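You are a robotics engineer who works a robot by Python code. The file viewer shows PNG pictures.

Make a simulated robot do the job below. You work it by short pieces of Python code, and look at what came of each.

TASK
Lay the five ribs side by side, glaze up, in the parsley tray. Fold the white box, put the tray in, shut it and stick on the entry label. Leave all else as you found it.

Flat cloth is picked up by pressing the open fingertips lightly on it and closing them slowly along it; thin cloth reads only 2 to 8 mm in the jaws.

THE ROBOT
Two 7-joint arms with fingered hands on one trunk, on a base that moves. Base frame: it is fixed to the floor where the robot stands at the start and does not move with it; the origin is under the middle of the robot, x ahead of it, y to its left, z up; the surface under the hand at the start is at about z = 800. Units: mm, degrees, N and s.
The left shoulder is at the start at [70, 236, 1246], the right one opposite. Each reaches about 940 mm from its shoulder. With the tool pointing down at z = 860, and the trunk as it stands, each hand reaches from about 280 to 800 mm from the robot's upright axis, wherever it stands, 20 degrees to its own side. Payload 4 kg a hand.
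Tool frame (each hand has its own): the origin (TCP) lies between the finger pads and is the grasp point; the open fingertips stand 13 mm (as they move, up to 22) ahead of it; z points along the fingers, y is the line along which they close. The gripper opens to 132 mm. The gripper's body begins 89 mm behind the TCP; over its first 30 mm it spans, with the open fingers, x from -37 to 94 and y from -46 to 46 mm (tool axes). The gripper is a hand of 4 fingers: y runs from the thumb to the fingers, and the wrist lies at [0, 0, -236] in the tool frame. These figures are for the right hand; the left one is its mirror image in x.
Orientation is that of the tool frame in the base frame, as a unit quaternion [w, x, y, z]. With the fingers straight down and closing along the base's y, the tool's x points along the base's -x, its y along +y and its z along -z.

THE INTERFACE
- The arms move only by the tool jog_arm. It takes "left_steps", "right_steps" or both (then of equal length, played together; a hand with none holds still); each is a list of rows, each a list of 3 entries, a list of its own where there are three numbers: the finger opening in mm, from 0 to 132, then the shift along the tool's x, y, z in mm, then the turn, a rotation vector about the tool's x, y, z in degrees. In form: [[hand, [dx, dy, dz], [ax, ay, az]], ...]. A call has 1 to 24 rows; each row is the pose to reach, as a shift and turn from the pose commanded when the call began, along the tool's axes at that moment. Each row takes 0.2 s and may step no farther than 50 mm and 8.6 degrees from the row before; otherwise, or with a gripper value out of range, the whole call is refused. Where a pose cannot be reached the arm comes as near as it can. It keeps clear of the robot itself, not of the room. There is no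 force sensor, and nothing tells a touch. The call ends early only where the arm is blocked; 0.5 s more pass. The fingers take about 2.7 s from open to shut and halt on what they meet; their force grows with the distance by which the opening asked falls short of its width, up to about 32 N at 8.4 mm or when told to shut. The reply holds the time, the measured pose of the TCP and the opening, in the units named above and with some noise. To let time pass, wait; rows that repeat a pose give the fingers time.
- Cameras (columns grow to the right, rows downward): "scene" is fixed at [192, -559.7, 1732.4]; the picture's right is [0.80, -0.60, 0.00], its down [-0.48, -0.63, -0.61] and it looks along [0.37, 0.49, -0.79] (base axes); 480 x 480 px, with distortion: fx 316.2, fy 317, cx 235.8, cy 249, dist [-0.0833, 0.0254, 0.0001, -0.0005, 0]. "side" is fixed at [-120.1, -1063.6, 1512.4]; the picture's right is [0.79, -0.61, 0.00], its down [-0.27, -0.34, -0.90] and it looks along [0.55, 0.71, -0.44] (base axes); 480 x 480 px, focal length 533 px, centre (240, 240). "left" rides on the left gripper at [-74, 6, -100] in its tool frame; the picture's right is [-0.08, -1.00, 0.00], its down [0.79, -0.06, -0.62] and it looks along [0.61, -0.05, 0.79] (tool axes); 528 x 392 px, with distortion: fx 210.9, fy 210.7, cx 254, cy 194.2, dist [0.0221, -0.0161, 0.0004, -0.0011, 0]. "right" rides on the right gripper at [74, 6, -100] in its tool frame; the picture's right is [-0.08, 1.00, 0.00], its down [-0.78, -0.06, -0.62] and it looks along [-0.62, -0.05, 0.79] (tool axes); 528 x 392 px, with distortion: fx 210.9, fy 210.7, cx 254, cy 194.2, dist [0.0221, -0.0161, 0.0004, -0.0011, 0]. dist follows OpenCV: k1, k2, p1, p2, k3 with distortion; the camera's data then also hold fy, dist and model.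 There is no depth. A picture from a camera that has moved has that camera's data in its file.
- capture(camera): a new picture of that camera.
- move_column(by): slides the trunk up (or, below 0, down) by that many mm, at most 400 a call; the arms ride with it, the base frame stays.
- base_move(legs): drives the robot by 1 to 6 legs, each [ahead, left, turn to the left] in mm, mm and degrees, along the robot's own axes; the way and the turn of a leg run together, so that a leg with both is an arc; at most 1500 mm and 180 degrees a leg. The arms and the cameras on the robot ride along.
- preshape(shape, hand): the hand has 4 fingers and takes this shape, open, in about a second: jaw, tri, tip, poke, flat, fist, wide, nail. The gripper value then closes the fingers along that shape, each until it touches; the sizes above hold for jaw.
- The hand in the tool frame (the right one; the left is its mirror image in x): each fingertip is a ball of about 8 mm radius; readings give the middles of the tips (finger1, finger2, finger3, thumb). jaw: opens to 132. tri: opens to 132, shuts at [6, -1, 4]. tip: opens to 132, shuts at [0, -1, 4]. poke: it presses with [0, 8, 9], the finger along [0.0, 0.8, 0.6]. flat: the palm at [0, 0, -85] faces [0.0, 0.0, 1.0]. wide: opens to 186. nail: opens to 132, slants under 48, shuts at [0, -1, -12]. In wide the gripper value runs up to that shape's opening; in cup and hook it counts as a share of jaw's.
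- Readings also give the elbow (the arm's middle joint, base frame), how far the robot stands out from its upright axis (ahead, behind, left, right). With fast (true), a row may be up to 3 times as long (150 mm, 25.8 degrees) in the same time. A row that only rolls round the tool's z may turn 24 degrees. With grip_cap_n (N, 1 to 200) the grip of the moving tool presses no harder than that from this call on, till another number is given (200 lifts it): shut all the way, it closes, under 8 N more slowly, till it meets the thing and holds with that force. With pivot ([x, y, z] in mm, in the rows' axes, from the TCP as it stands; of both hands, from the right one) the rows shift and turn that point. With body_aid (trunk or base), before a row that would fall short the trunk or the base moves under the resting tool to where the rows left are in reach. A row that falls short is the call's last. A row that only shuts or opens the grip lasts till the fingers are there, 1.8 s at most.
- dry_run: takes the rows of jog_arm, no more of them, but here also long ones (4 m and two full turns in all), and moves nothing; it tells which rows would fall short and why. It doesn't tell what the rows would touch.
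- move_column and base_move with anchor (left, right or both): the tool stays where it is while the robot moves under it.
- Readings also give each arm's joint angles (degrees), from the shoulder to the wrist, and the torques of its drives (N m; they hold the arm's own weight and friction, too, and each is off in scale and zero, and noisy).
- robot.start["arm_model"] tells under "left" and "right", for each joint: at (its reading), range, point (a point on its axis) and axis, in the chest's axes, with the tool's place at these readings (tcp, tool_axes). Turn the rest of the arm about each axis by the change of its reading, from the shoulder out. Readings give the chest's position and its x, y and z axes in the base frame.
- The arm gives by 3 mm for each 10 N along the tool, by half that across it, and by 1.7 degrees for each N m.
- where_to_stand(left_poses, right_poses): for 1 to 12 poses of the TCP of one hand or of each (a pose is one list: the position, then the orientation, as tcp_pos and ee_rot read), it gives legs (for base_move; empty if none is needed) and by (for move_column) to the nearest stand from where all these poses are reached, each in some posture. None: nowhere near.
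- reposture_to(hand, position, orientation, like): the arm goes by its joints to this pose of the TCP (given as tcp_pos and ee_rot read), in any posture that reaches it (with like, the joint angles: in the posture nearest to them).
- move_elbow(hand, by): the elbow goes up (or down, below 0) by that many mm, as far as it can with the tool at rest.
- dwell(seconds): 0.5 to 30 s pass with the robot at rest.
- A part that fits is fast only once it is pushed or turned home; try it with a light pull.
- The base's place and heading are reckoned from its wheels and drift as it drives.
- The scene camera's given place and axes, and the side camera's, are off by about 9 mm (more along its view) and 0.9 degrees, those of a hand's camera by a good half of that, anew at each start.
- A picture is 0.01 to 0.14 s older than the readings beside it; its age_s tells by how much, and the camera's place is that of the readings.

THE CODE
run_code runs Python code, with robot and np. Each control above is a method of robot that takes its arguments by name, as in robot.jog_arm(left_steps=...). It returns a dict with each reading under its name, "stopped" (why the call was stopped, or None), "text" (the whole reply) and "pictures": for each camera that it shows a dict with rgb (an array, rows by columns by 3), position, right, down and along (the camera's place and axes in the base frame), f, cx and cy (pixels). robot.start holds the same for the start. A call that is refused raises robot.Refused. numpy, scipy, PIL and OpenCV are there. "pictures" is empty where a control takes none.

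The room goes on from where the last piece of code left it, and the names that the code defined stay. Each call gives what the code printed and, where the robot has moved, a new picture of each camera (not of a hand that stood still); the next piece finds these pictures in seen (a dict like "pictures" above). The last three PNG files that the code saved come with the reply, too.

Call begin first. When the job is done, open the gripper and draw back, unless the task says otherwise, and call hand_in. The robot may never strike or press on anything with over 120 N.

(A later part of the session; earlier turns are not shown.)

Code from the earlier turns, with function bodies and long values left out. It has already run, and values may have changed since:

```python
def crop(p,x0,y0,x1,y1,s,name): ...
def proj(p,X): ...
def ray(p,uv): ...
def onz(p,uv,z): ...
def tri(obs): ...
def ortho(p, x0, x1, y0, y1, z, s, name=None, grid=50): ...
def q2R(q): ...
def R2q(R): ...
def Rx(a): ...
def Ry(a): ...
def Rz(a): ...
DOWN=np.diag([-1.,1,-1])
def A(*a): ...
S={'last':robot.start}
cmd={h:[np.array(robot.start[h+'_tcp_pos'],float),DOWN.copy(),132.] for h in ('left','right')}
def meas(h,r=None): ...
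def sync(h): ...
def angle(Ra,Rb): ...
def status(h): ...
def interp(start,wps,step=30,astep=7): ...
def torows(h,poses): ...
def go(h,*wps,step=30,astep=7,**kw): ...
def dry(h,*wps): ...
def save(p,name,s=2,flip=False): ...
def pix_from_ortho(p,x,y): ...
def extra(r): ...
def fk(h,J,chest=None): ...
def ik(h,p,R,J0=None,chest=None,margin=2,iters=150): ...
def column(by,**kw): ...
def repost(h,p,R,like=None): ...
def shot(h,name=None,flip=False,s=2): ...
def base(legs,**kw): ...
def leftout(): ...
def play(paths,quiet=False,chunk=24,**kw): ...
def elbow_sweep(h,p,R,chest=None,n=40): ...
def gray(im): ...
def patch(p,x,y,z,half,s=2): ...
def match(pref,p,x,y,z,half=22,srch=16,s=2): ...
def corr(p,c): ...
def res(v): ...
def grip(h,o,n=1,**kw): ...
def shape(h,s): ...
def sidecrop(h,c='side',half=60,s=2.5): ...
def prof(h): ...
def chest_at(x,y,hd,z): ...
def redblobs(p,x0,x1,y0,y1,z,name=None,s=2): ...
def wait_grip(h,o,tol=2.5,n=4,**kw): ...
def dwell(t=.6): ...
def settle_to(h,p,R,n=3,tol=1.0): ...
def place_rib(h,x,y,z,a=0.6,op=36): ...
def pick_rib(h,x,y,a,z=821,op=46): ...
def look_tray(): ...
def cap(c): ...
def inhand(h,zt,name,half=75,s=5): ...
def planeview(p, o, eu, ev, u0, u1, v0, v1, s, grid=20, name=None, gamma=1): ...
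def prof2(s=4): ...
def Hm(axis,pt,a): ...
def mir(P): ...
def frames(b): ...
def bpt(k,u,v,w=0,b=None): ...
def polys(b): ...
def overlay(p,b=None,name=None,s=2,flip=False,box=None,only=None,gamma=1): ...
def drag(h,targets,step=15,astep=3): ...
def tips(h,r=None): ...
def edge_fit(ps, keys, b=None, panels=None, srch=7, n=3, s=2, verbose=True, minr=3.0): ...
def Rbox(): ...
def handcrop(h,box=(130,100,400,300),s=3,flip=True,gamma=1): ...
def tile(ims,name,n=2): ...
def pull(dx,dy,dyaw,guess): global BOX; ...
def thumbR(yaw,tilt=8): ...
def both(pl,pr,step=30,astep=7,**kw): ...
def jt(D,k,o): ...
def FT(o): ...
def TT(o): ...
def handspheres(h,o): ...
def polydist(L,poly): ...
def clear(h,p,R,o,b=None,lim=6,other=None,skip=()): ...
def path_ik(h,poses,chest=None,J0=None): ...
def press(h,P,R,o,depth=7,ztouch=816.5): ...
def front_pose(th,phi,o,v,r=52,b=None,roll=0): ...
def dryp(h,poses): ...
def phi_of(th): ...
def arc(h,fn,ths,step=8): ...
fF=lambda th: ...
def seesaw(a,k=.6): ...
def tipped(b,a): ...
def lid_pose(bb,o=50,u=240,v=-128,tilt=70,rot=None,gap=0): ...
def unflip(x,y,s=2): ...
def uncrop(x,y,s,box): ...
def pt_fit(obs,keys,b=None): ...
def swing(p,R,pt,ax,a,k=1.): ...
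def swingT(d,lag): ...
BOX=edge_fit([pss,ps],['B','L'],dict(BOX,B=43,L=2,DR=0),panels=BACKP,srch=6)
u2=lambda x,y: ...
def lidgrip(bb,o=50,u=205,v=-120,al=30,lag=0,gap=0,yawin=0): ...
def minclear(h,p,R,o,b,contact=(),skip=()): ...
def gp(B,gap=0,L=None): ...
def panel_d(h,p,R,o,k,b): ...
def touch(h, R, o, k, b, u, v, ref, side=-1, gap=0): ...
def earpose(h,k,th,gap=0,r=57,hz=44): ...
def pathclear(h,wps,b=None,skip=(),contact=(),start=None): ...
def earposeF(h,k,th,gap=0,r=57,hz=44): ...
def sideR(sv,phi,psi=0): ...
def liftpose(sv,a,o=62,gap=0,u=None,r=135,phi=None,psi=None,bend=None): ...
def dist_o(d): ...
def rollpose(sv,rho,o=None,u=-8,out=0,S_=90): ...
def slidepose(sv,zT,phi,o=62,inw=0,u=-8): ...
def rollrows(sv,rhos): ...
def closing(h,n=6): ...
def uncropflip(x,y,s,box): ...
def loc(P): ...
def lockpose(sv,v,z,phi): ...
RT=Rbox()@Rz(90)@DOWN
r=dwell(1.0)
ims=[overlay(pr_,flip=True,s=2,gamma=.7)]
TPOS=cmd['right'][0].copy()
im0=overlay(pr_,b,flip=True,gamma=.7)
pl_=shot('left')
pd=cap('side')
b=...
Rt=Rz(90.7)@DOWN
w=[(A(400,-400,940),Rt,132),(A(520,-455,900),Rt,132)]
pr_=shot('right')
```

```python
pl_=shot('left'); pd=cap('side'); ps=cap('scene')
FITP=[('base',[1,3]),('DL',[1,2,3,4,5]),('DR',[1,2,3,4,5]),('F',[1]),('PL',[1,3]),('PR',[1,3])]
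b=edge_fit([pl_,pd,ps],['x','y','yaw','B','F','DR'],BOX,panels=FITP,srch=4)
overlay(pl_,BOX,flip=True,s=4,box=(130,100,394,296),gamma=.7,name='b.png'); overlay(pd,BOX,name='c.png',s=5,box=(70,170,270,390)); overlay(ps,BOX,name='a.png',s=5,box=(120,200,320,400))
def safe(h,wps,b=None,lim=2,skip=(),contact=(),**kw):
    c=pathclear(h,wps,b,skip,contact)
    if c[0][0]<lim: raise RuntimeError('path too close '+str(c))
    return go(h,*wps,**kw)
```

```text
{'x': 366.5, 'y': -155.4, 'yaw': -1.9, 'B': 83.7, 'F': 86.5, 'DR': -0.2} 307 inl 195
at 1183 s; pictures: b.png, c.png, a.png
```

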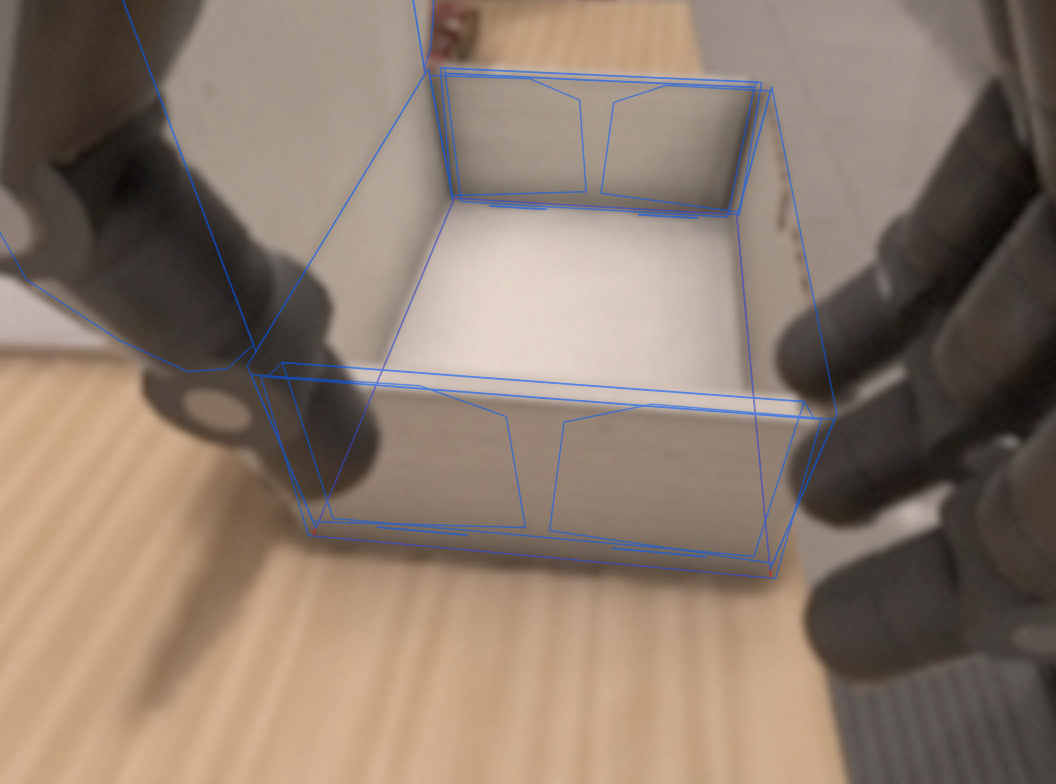

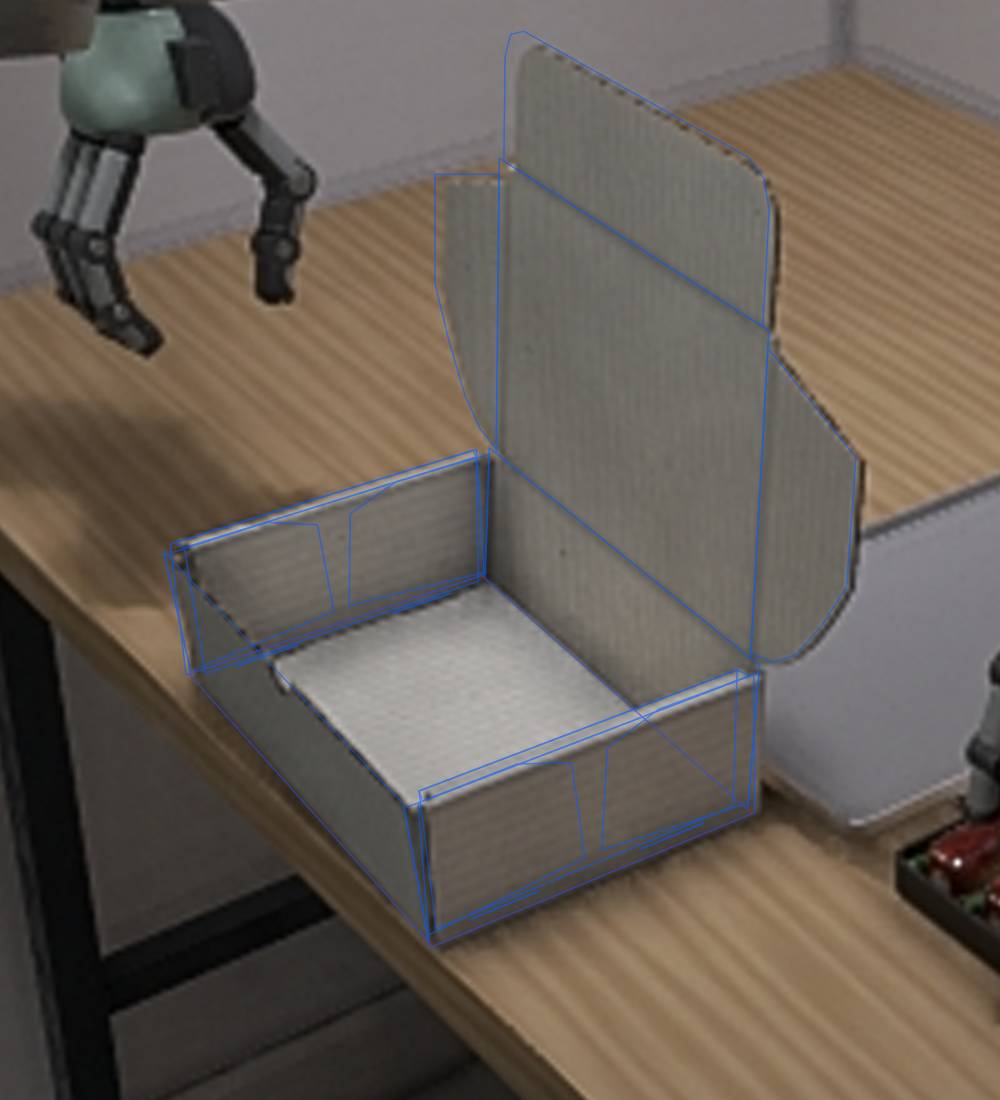

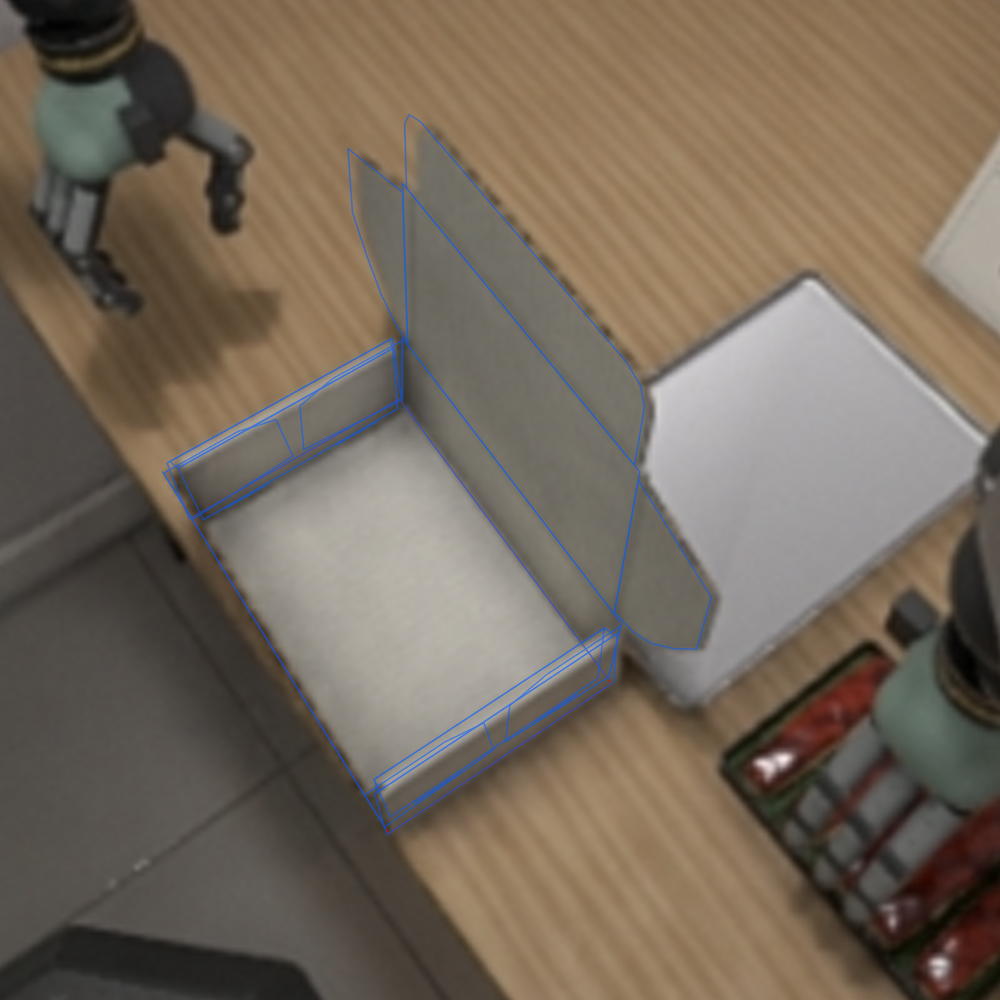

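```python
off=cmd['right'][0]-A(520,-455,900); print(off)
Pg=A(519.0,-452,822)
go('right',(Pg+off+A(0,0,30),Rt,132),step=20,quiet=True); settle_to('right',Pg+A(0,0,22),Rt)
off=cmd['right'][0]-(Pg+A(0,0,22)); print(off)
go('right',(Pg+off,Rt,132),step=8); settle_to('right',Pg,Rt,n=2)
im0=handcrop('right',box=(0,0,528,392),s=2)
r=grip('right',100,6,grip_cap_n=18); closing('right',3); status('right')
PG=meas('right')[0].copy(); CG=cmd['right'][0].copy()
go('right',(CG+A(0,0,20),Rt,100),step=5); dwell(); closing('right',2); status('right')
im1=handcrop('right',box=(0,0,528,392),s=2); tile([im0,im1],'a.png',1)
pd=cap('side'); crop(pd,230,290,390,420,6,'b.png')
```

```text
[0. 0. 0.]
[ 0.56 -2.88 -0.64]
right t 1187.6 pos [ 517.  -452.3  821. ] err [-2.6  2.6 -0.4] rot err [-0.2 -0.2  0.1] open 131.7 J [81.4, 23.1, -122.7, 69.6, -53.3, 3.9, -40.4] elbow [332.2, -593.3, 1304.9]
[121.5, 121.5, 121.5] [[22.5, 68.3, 5.4], [-0.3, 67.3, 5.0], [-22.6, 67.8, 5.4], [-0.3, -69.9, 4.1]] [521.2, -452.6, 823.4]
right t 1193.4 pos [ 521.2 -452.6  823.4] err [-0.   0.1  1.9] rot err [-0.2 -0.2  0.1] open 121.5 J [81.4, 22.7, -122.6, 68.9, -53.4, 4.3, -40.6] elbow [333.5, -592.8, 1303.7]
right t 1194.6 pos [ 520.6 -452.1  840.1] err [-0.6  0.6 -1.4] rot err [-0.2 -0.   0.1] open 121.5 J [83.5, 24.1, -121.9, 71.9, -55.2, 4.1, -39.8] elbow [333.0, -601.3, 1314.0]
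[121.5, 121.5] [[22.5, 68.3, 5.4], [-0.3, 67.3, 5.0], [-22.6, 67.8, 5.4], [-0.3, -69.9, 4.1]] [520.8, -452.1, 840.0]
right t 1196.4 pos [ 520.8 -452.1  840. ] err [-0.4  0.6 -1.5] rot err [-0.2 -0.   0.1] open 121.5 J [83.4, 24.1, -121.9, 71.9, -55.2, 4.1, -39.8] elbow [333.0, -601.3, 1314.0]
at 1196 s; pictures: scene, right, side, a.png, b.png
```

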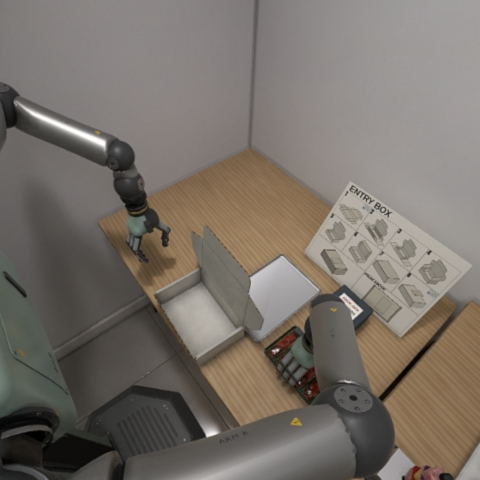

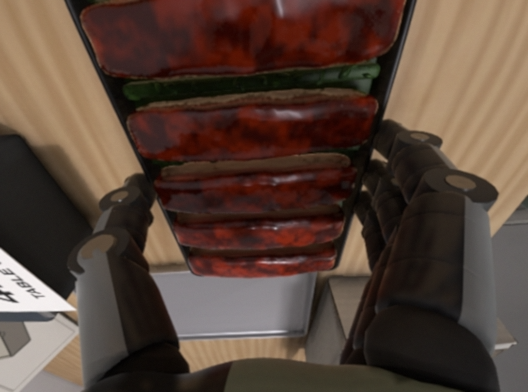

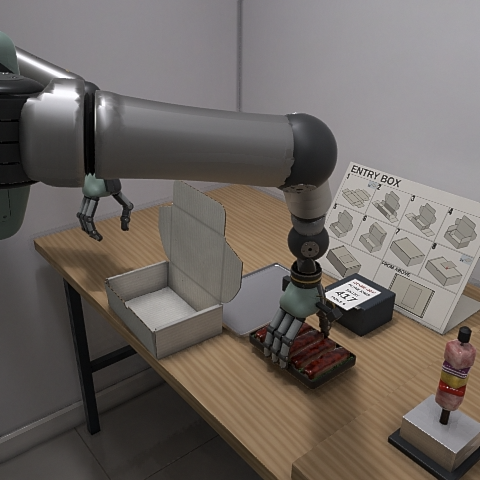

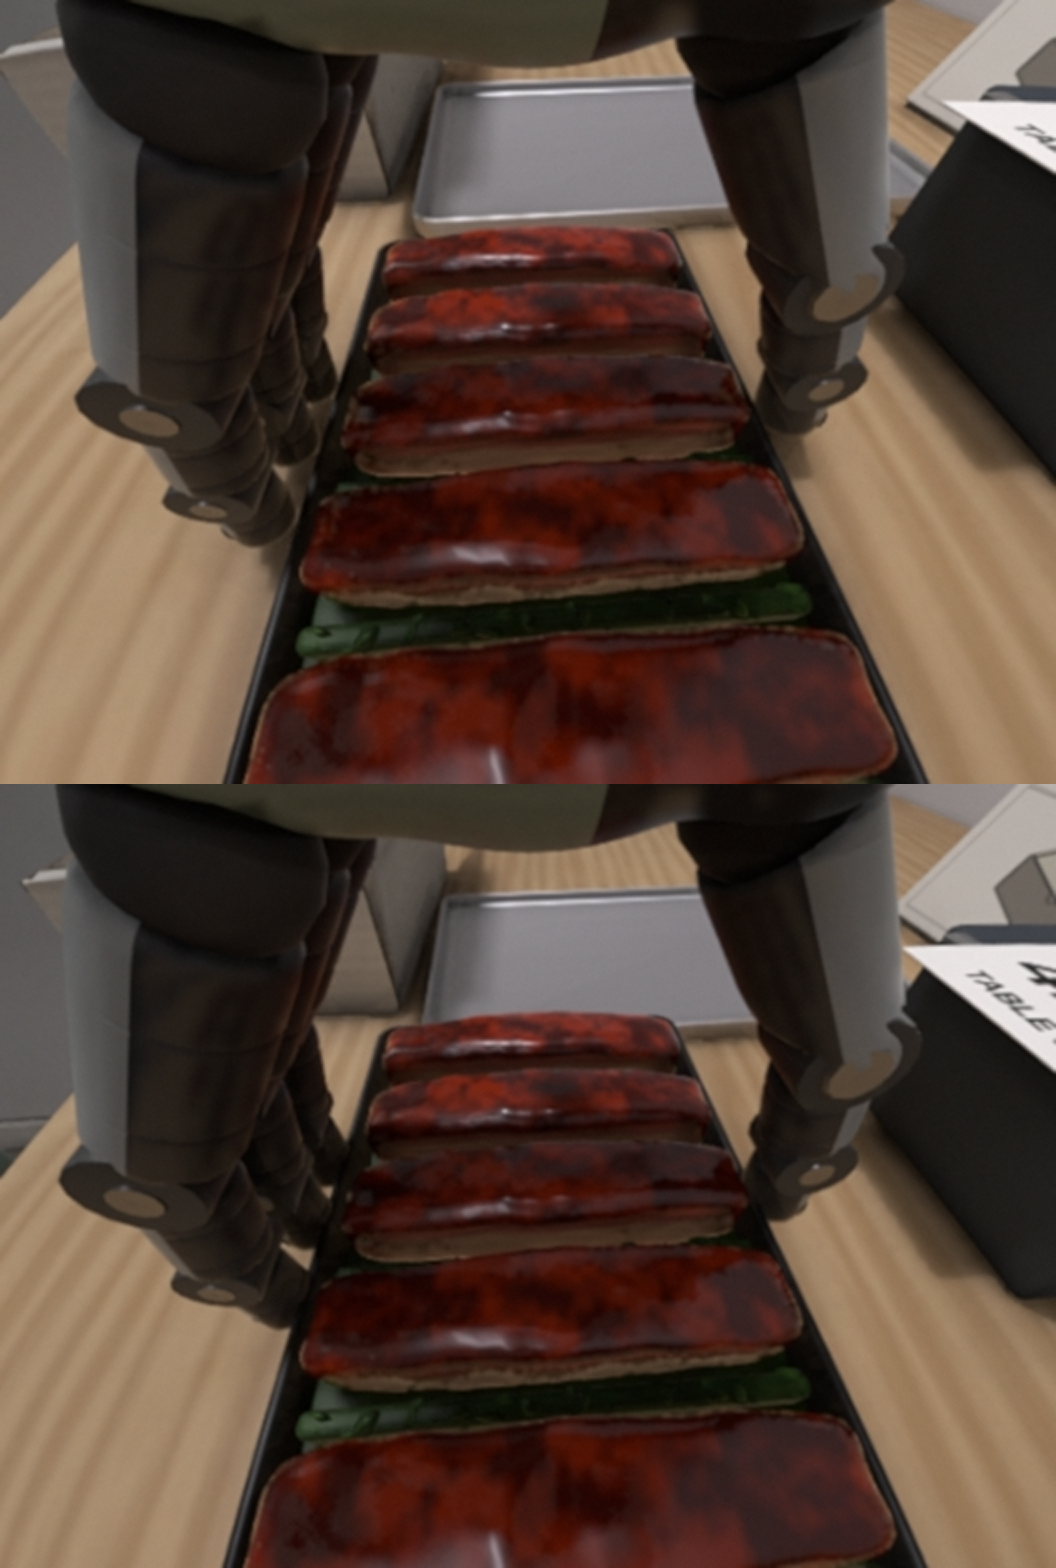

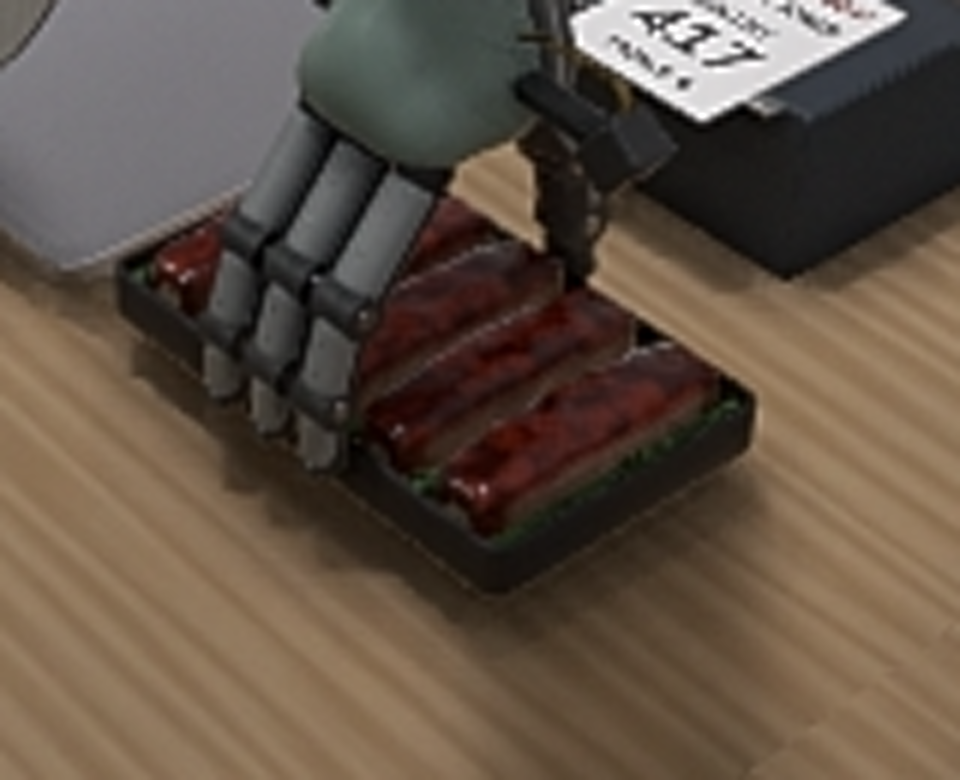

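```python
RT=Rbox()@Rz(90)@DOWN; PT=bpt('base',-0.7,0.3); print(PT)
w=[(A(520,-455,930),Rt,121),(A(350,-455,930),RT,121),(A(350,PT[1],930),RT,121),(A(PT[0],PT[1],925),RT,121)]
print(pathclear('right',w))
go('right',*[(p,R,100) for p,R,_ in w],step=16,astep=3); dwell(); settle_to('right',A(PT[0],PT[1],925),RT,tol=.7); status('right')
pr_=shot('right'); pl_=shot('left'); pd=cap('side')
overlay(pr_,flip=True,name='a.png'); overlay(pl_,flip=True,s=4,box=(130,150,394,346),gamma=.7,name='b.png'); crop(pd,90,180,290,380,5,'c.png')
```

```text
[ 364.51013737 -154.50902428  802.        ]
((11.0, 'L', 'thtip'), 58, 59, 'ik', np.float64(0.001), 'elbow y', -419)
right t 1204.8 pos [ 362.3 -151.9  922.6] err [-2.2  2.6 -2.4] rot err [-0.1  0.1 -0.1] open 121.6 J [87.2, -5.8, -110.6, 87.7, -69.6, -2.1, 5.6] elbow [351.9, -421.3, 1339.4]
right t 1207.9 pos [ 364.8 -154.9  924.7] err [-0.5  1.1 -2.1] rot err [-0.1 -0.1 -0.1] open 121.6 J [87.4, -5.3, -110.5, 88.0, -69.6, -2.0, 5.4] elbow [349.9, -420.4, 1343.5]
at 1208 s; pictures: scene, right, side, a.png, b.png, c.png
```

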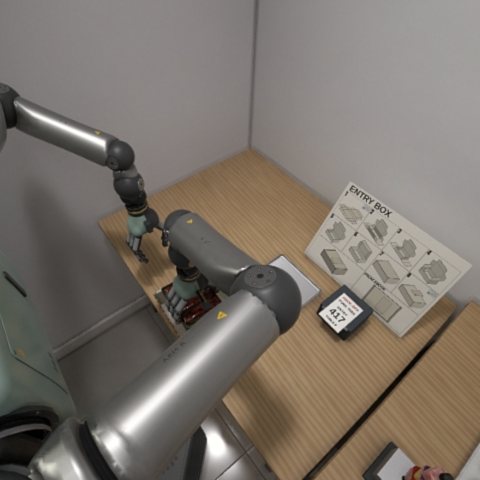

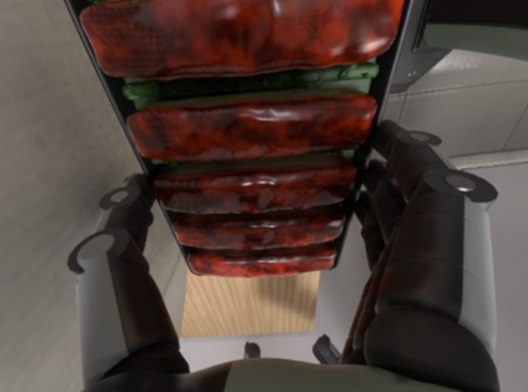

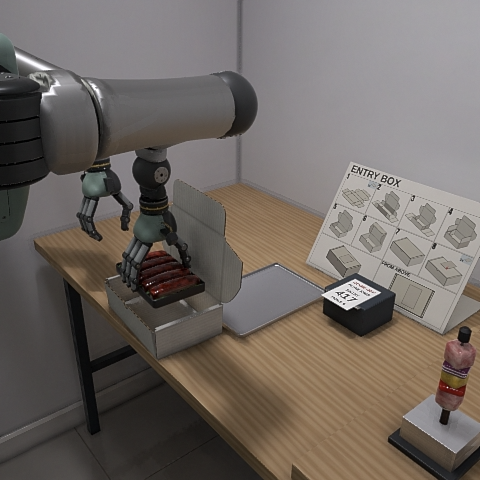

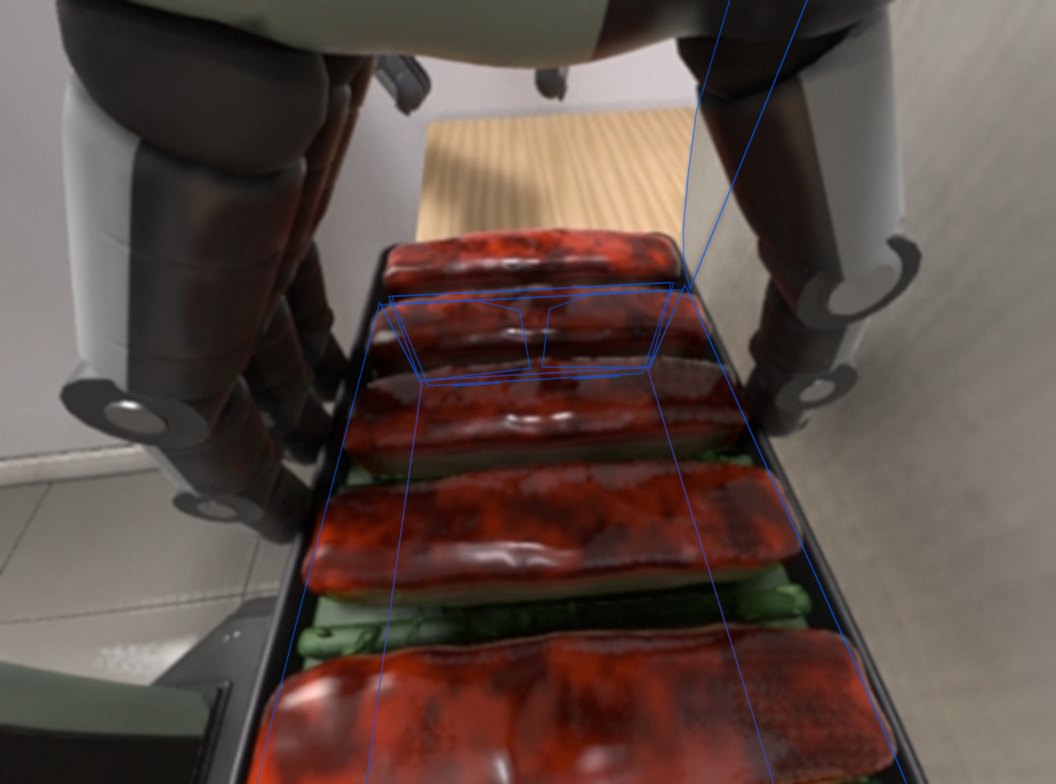

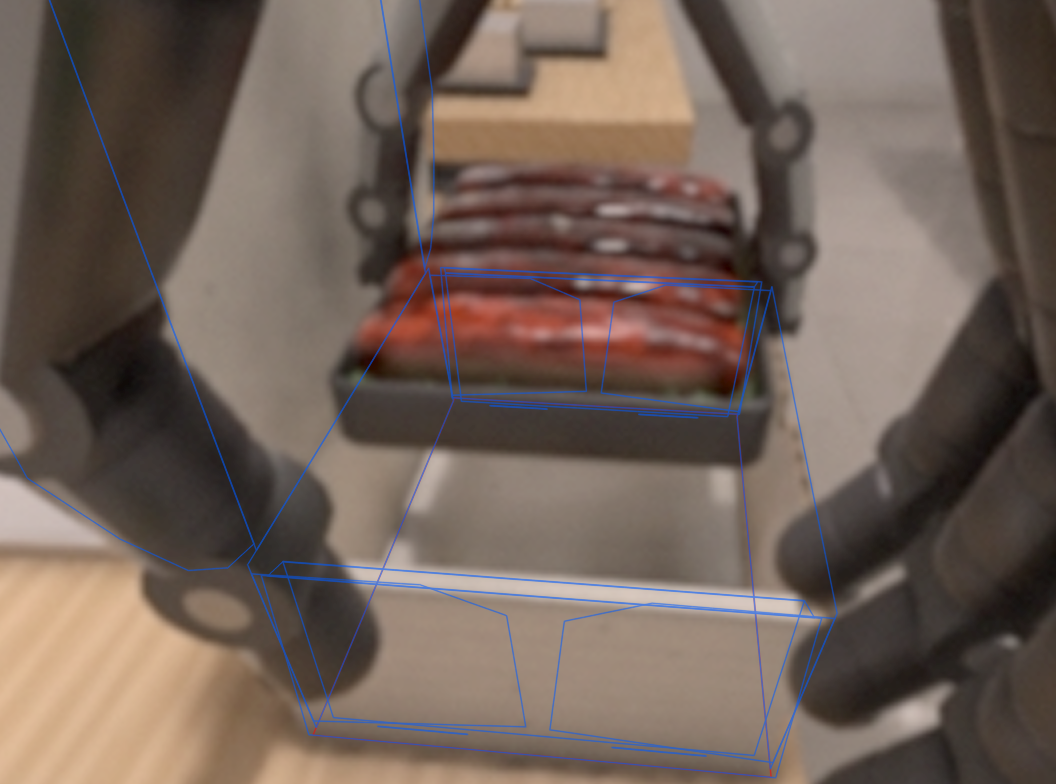

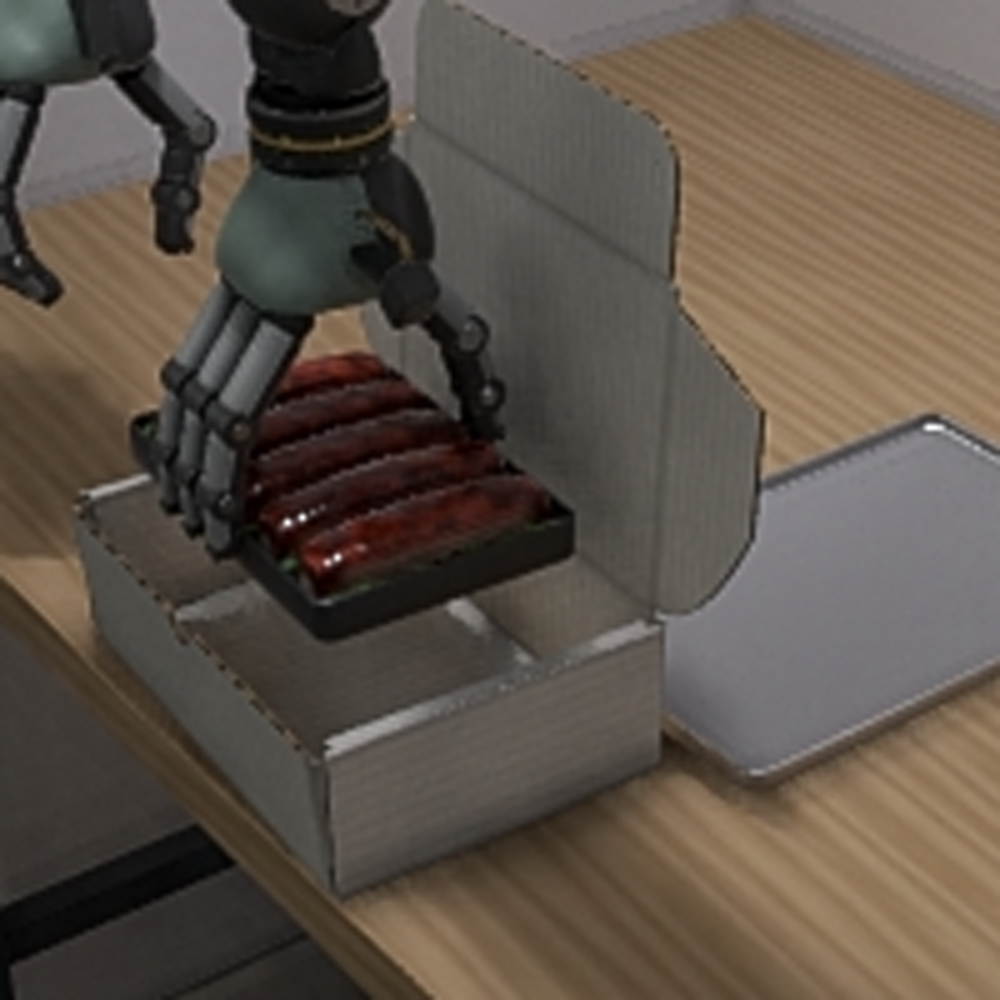

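```python
c0=cmd['right'][0].copy()
go('right',(A(c0[0],c0[1],866),RT,100),step=8); dwell(); status('right')
pl_=shot('left'); im0=overlay(pl_,flip=True,s=4,box=(130,150,394,346),gamma=.7)
e=meas('right')[0]-PT; print(e)
c0[:2]-=e[:2]*0.8
go('right',(A(c0[0],c0[1],840),RT,100),step=6,quiet=True); dwell(); status('right'); print(S['last']['right_joint torques'])
for z in (833,829,826.5,824.5):
    go('right',(A(c0[0],c0[1],z),RT,100),step=3,quiet=True); r=dwell(); print(z,r['right_tcp_pos'],r['right_joint torques'][:4],r['right_opening'])
pr_=shot('right'); tile([im0,overlay(pr_,flip=True,gamma=.7)],'a.png',1)
```

```text
right t 1210.0 pos [ 365.2 -152.5  864.2] err [-0.1  3.5 -1.8] rot err [-0.1 -0.1 -0.1] open 122.0 J [81.3, -7.4, -115.2, 81.0, -64.9, -5.1, 1.2] elbow [343.4, -409.5, 1300.9]
right t 1210.6 pos [ 365.  -152.4  864.2] err [-0.3  3.6 -1.8] rot err [-0.1 -0.1 -0.1] open 122.0 J [81.3, -7.4, -115.2, 81.0, -64.9, -5.1, 1.2] elbow [343.4, -409.5, 1300.9]
[ 0.48986263  2.10902428 62.2       ]
right t 1212.7 pos [ 366.3 -156.   838.4] err [ 1.4  1.7 -1.6] rot err [-0.1 -0.1 -0.1] open 121.9 J [78.6, -8.0, -117.2, 77.9, -62.7, -6.1, -0.8] elbow [341.7, -404.8, 1286.6]
[19.71, -2.36, 9.02, 1.32, -0.05, 0.01, 0.01]
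833 [363.6, -156.8, 832.0] [19.43, -1.83, 8.51, 1.26] 122.0
829 [363.1, -155.0, 828.2] [19.54, -2.6, 8.44, 0.95] 121.2
826.5 [362.8, -154.5, 826.9] [19.05, -2.34, 7.91, 0.9] 121.1
824.5 [363.0, -154.4, 826.5] [17.51, -1.77, 6.89, 0.66] 121.1
at 1218 s; pictures: scene, right, side, a.png
```

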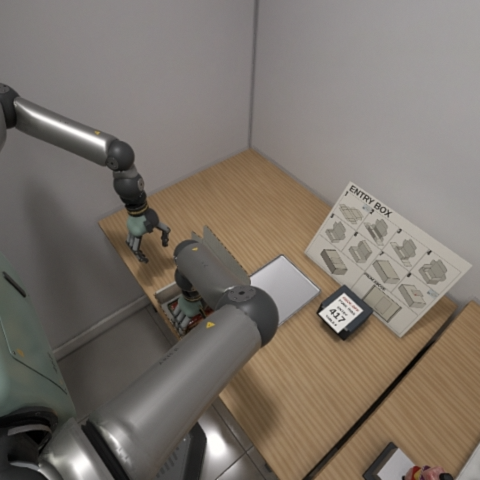

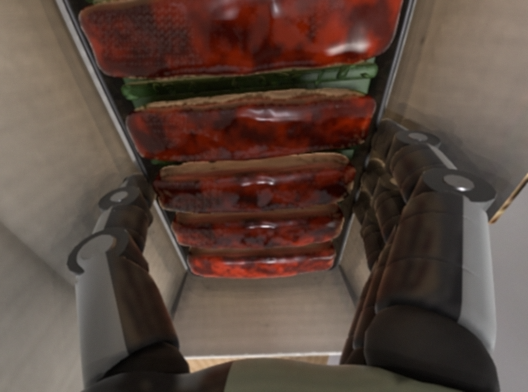

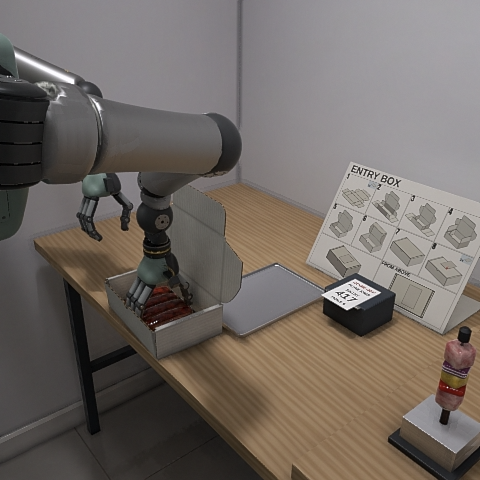

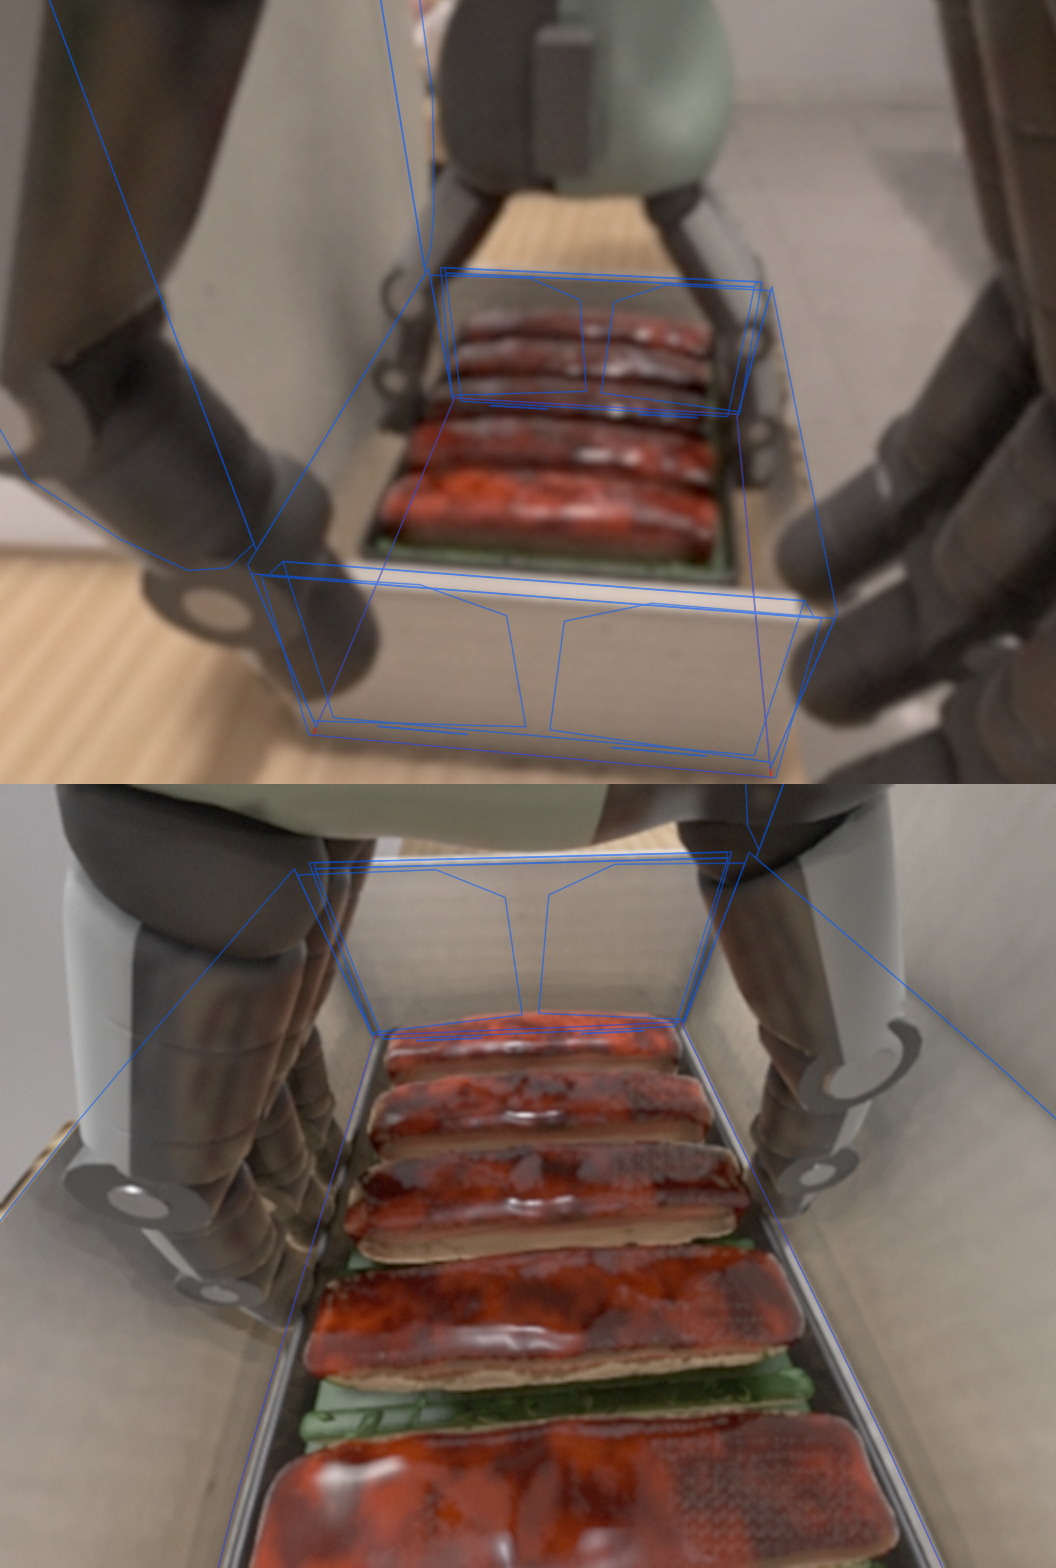

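```python
c1=A(364.0,cmd['right'][0][1],826.3)
go('right',(c1,RT,100),quiet=True)
r=wait_grip('right',127,tol=1.5,n=4); closing('right',4)
ims=[]
for z in (831,838,850):
    go('right',(A(c1[0],c1[1],z),RT,127),step=3,quiet=True); r=dwell(); print(z,r['right_tcp_pos'],r['right_joint torques'][:4],r['right_opening'],r['right_fingertips'])
    pl_=shot('left'); ims.append(overlay(pl_,flip=True,s=3,box=(130,150,394,346),gamma=.7))
pr_=shot('right'); ims.append(overlay(pr_,flip=True,s=1.5,gamma=.7)); tile(ims,'a.png',2)
```

```text
[127.4, 127.4, 127.4, 127.4] [[23.2, 69.1, 6.3], [-0.5, 69.6, 6.1], [-23.3, 68.6, 7.8], [0.0, -71.8, 3.7]] [363.0, -154.5, 826.8]
831 [362.4, -155.0, 829.3] [18.53, -1.63, 7.79, 0.54] 127.1 [[22.4, 68.7, 6.3], [0.3, 68.5, 6.6], [-23.4, 69.7, 5.5], [0.2, -70.7, 4.3]]
838 [362.3, -155.0, 836.4] [17.73, -2.8, 7.76, 1.5] 126.8 [[22.5, 70.8, 4.9], [0.0, 71.1, 6.2], [-23.3, 71.0, 4.9], [0.0, -73.3, 4.7]]
850 [362.4, -155.6, 847.1] [18.03, -2.26, 7.35, 0.63] 127.4 [[23.5, 70.8, 6.2], [-0.5, 72.4, 6.1], [-22.7, 72.2, 4.6], [0.0, -73.3, 4.7]]
at 1228 s; pictures: scene, right, side, a.png
```

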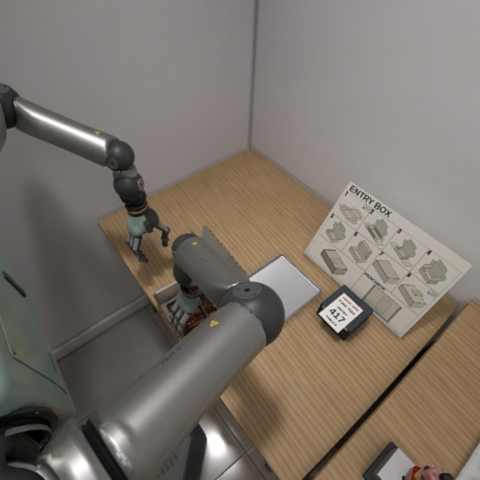

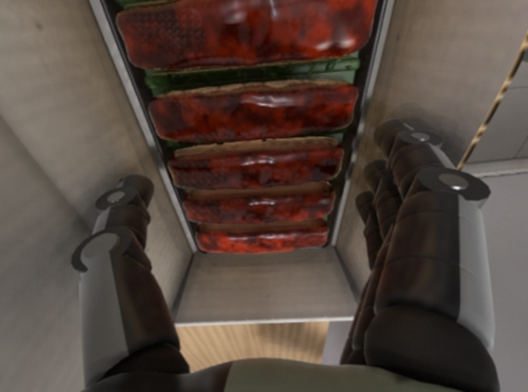

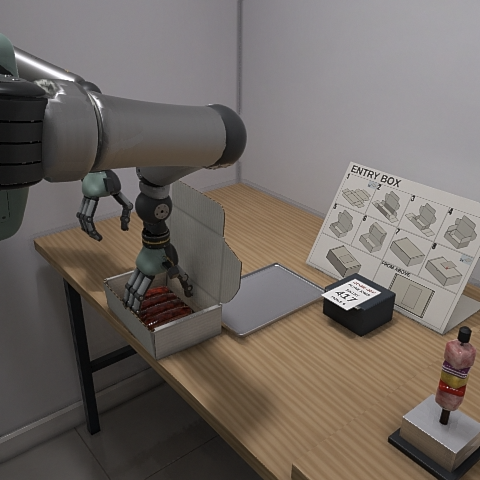

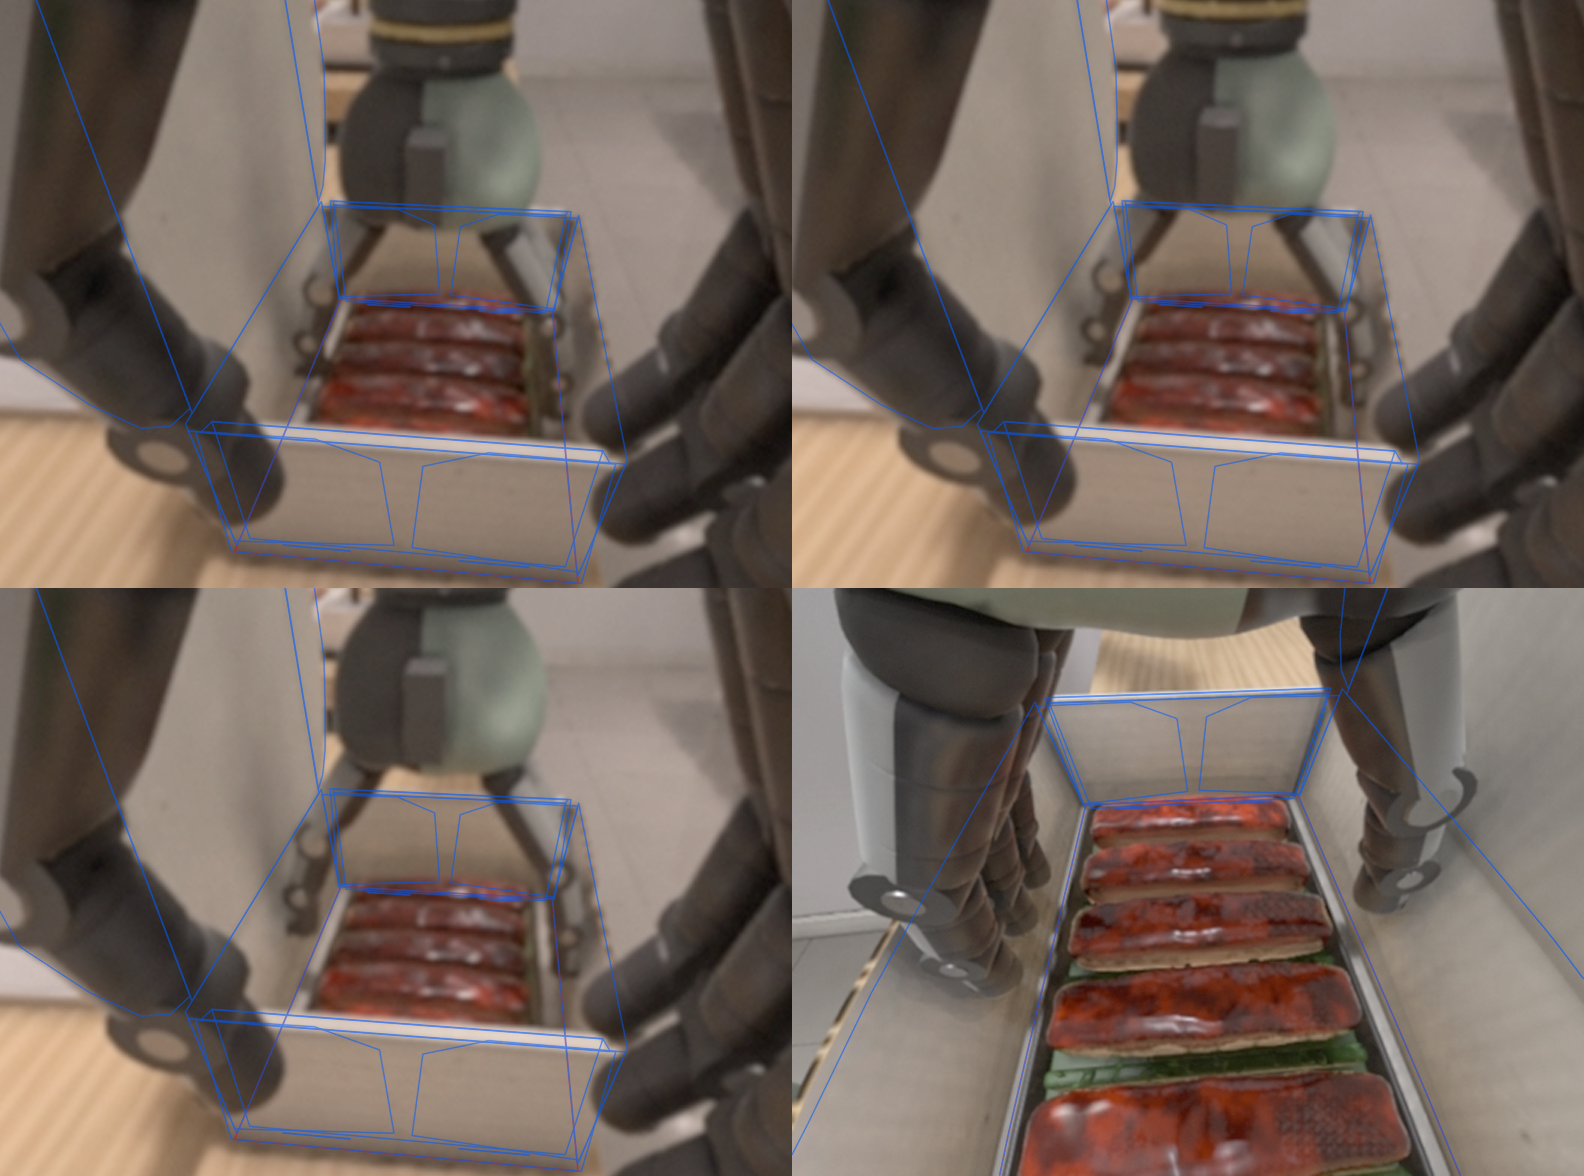

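```python
go('right',(A(c1[0],c1[1],858),RT,115),step=5,quiet=True); wait_grip('right',112)
go('right',(A(c1[0],c1[1],910),RT,100),step=15,quiet=True)
safe('right',[(A(345,-210,960),Rx(5)@Rz(90)@DOWN,100)],quiet=True); dwell()
pr_=shot('right'); pl_=shot('left'); ps=cap('scene'); pd=cap('side')
b=edge_fit([pl_,pr_],['x','y','yaw','B','F'],BOX,panels=[('DL',[1,2,3,4,5]),('F',[1]),('PL',[1,3]),('PR',[1,3]),('SL',[0])],srch=4)
ortho(pr_,270,470,-290,-20,824,4,name='a.png',grid=20); overlay(pr_,b,flip=True,name='b.png')
safe('right',[(A(330,-330,960),Rx(25)@Rz(90)@DOWN,100)],quiet=True); dwell()
pr2=shot('right'); overlay(pr2,b,flip=True,name='c.png')
```

```text
{'x': 361.5, 'y': -146.9, 'yaw': -2.5, 'B': 84.3, 'F': 86.6} 96 inl 45
at 1234 s; pictures: scene, right, side, a.png, b.png, c.png
```

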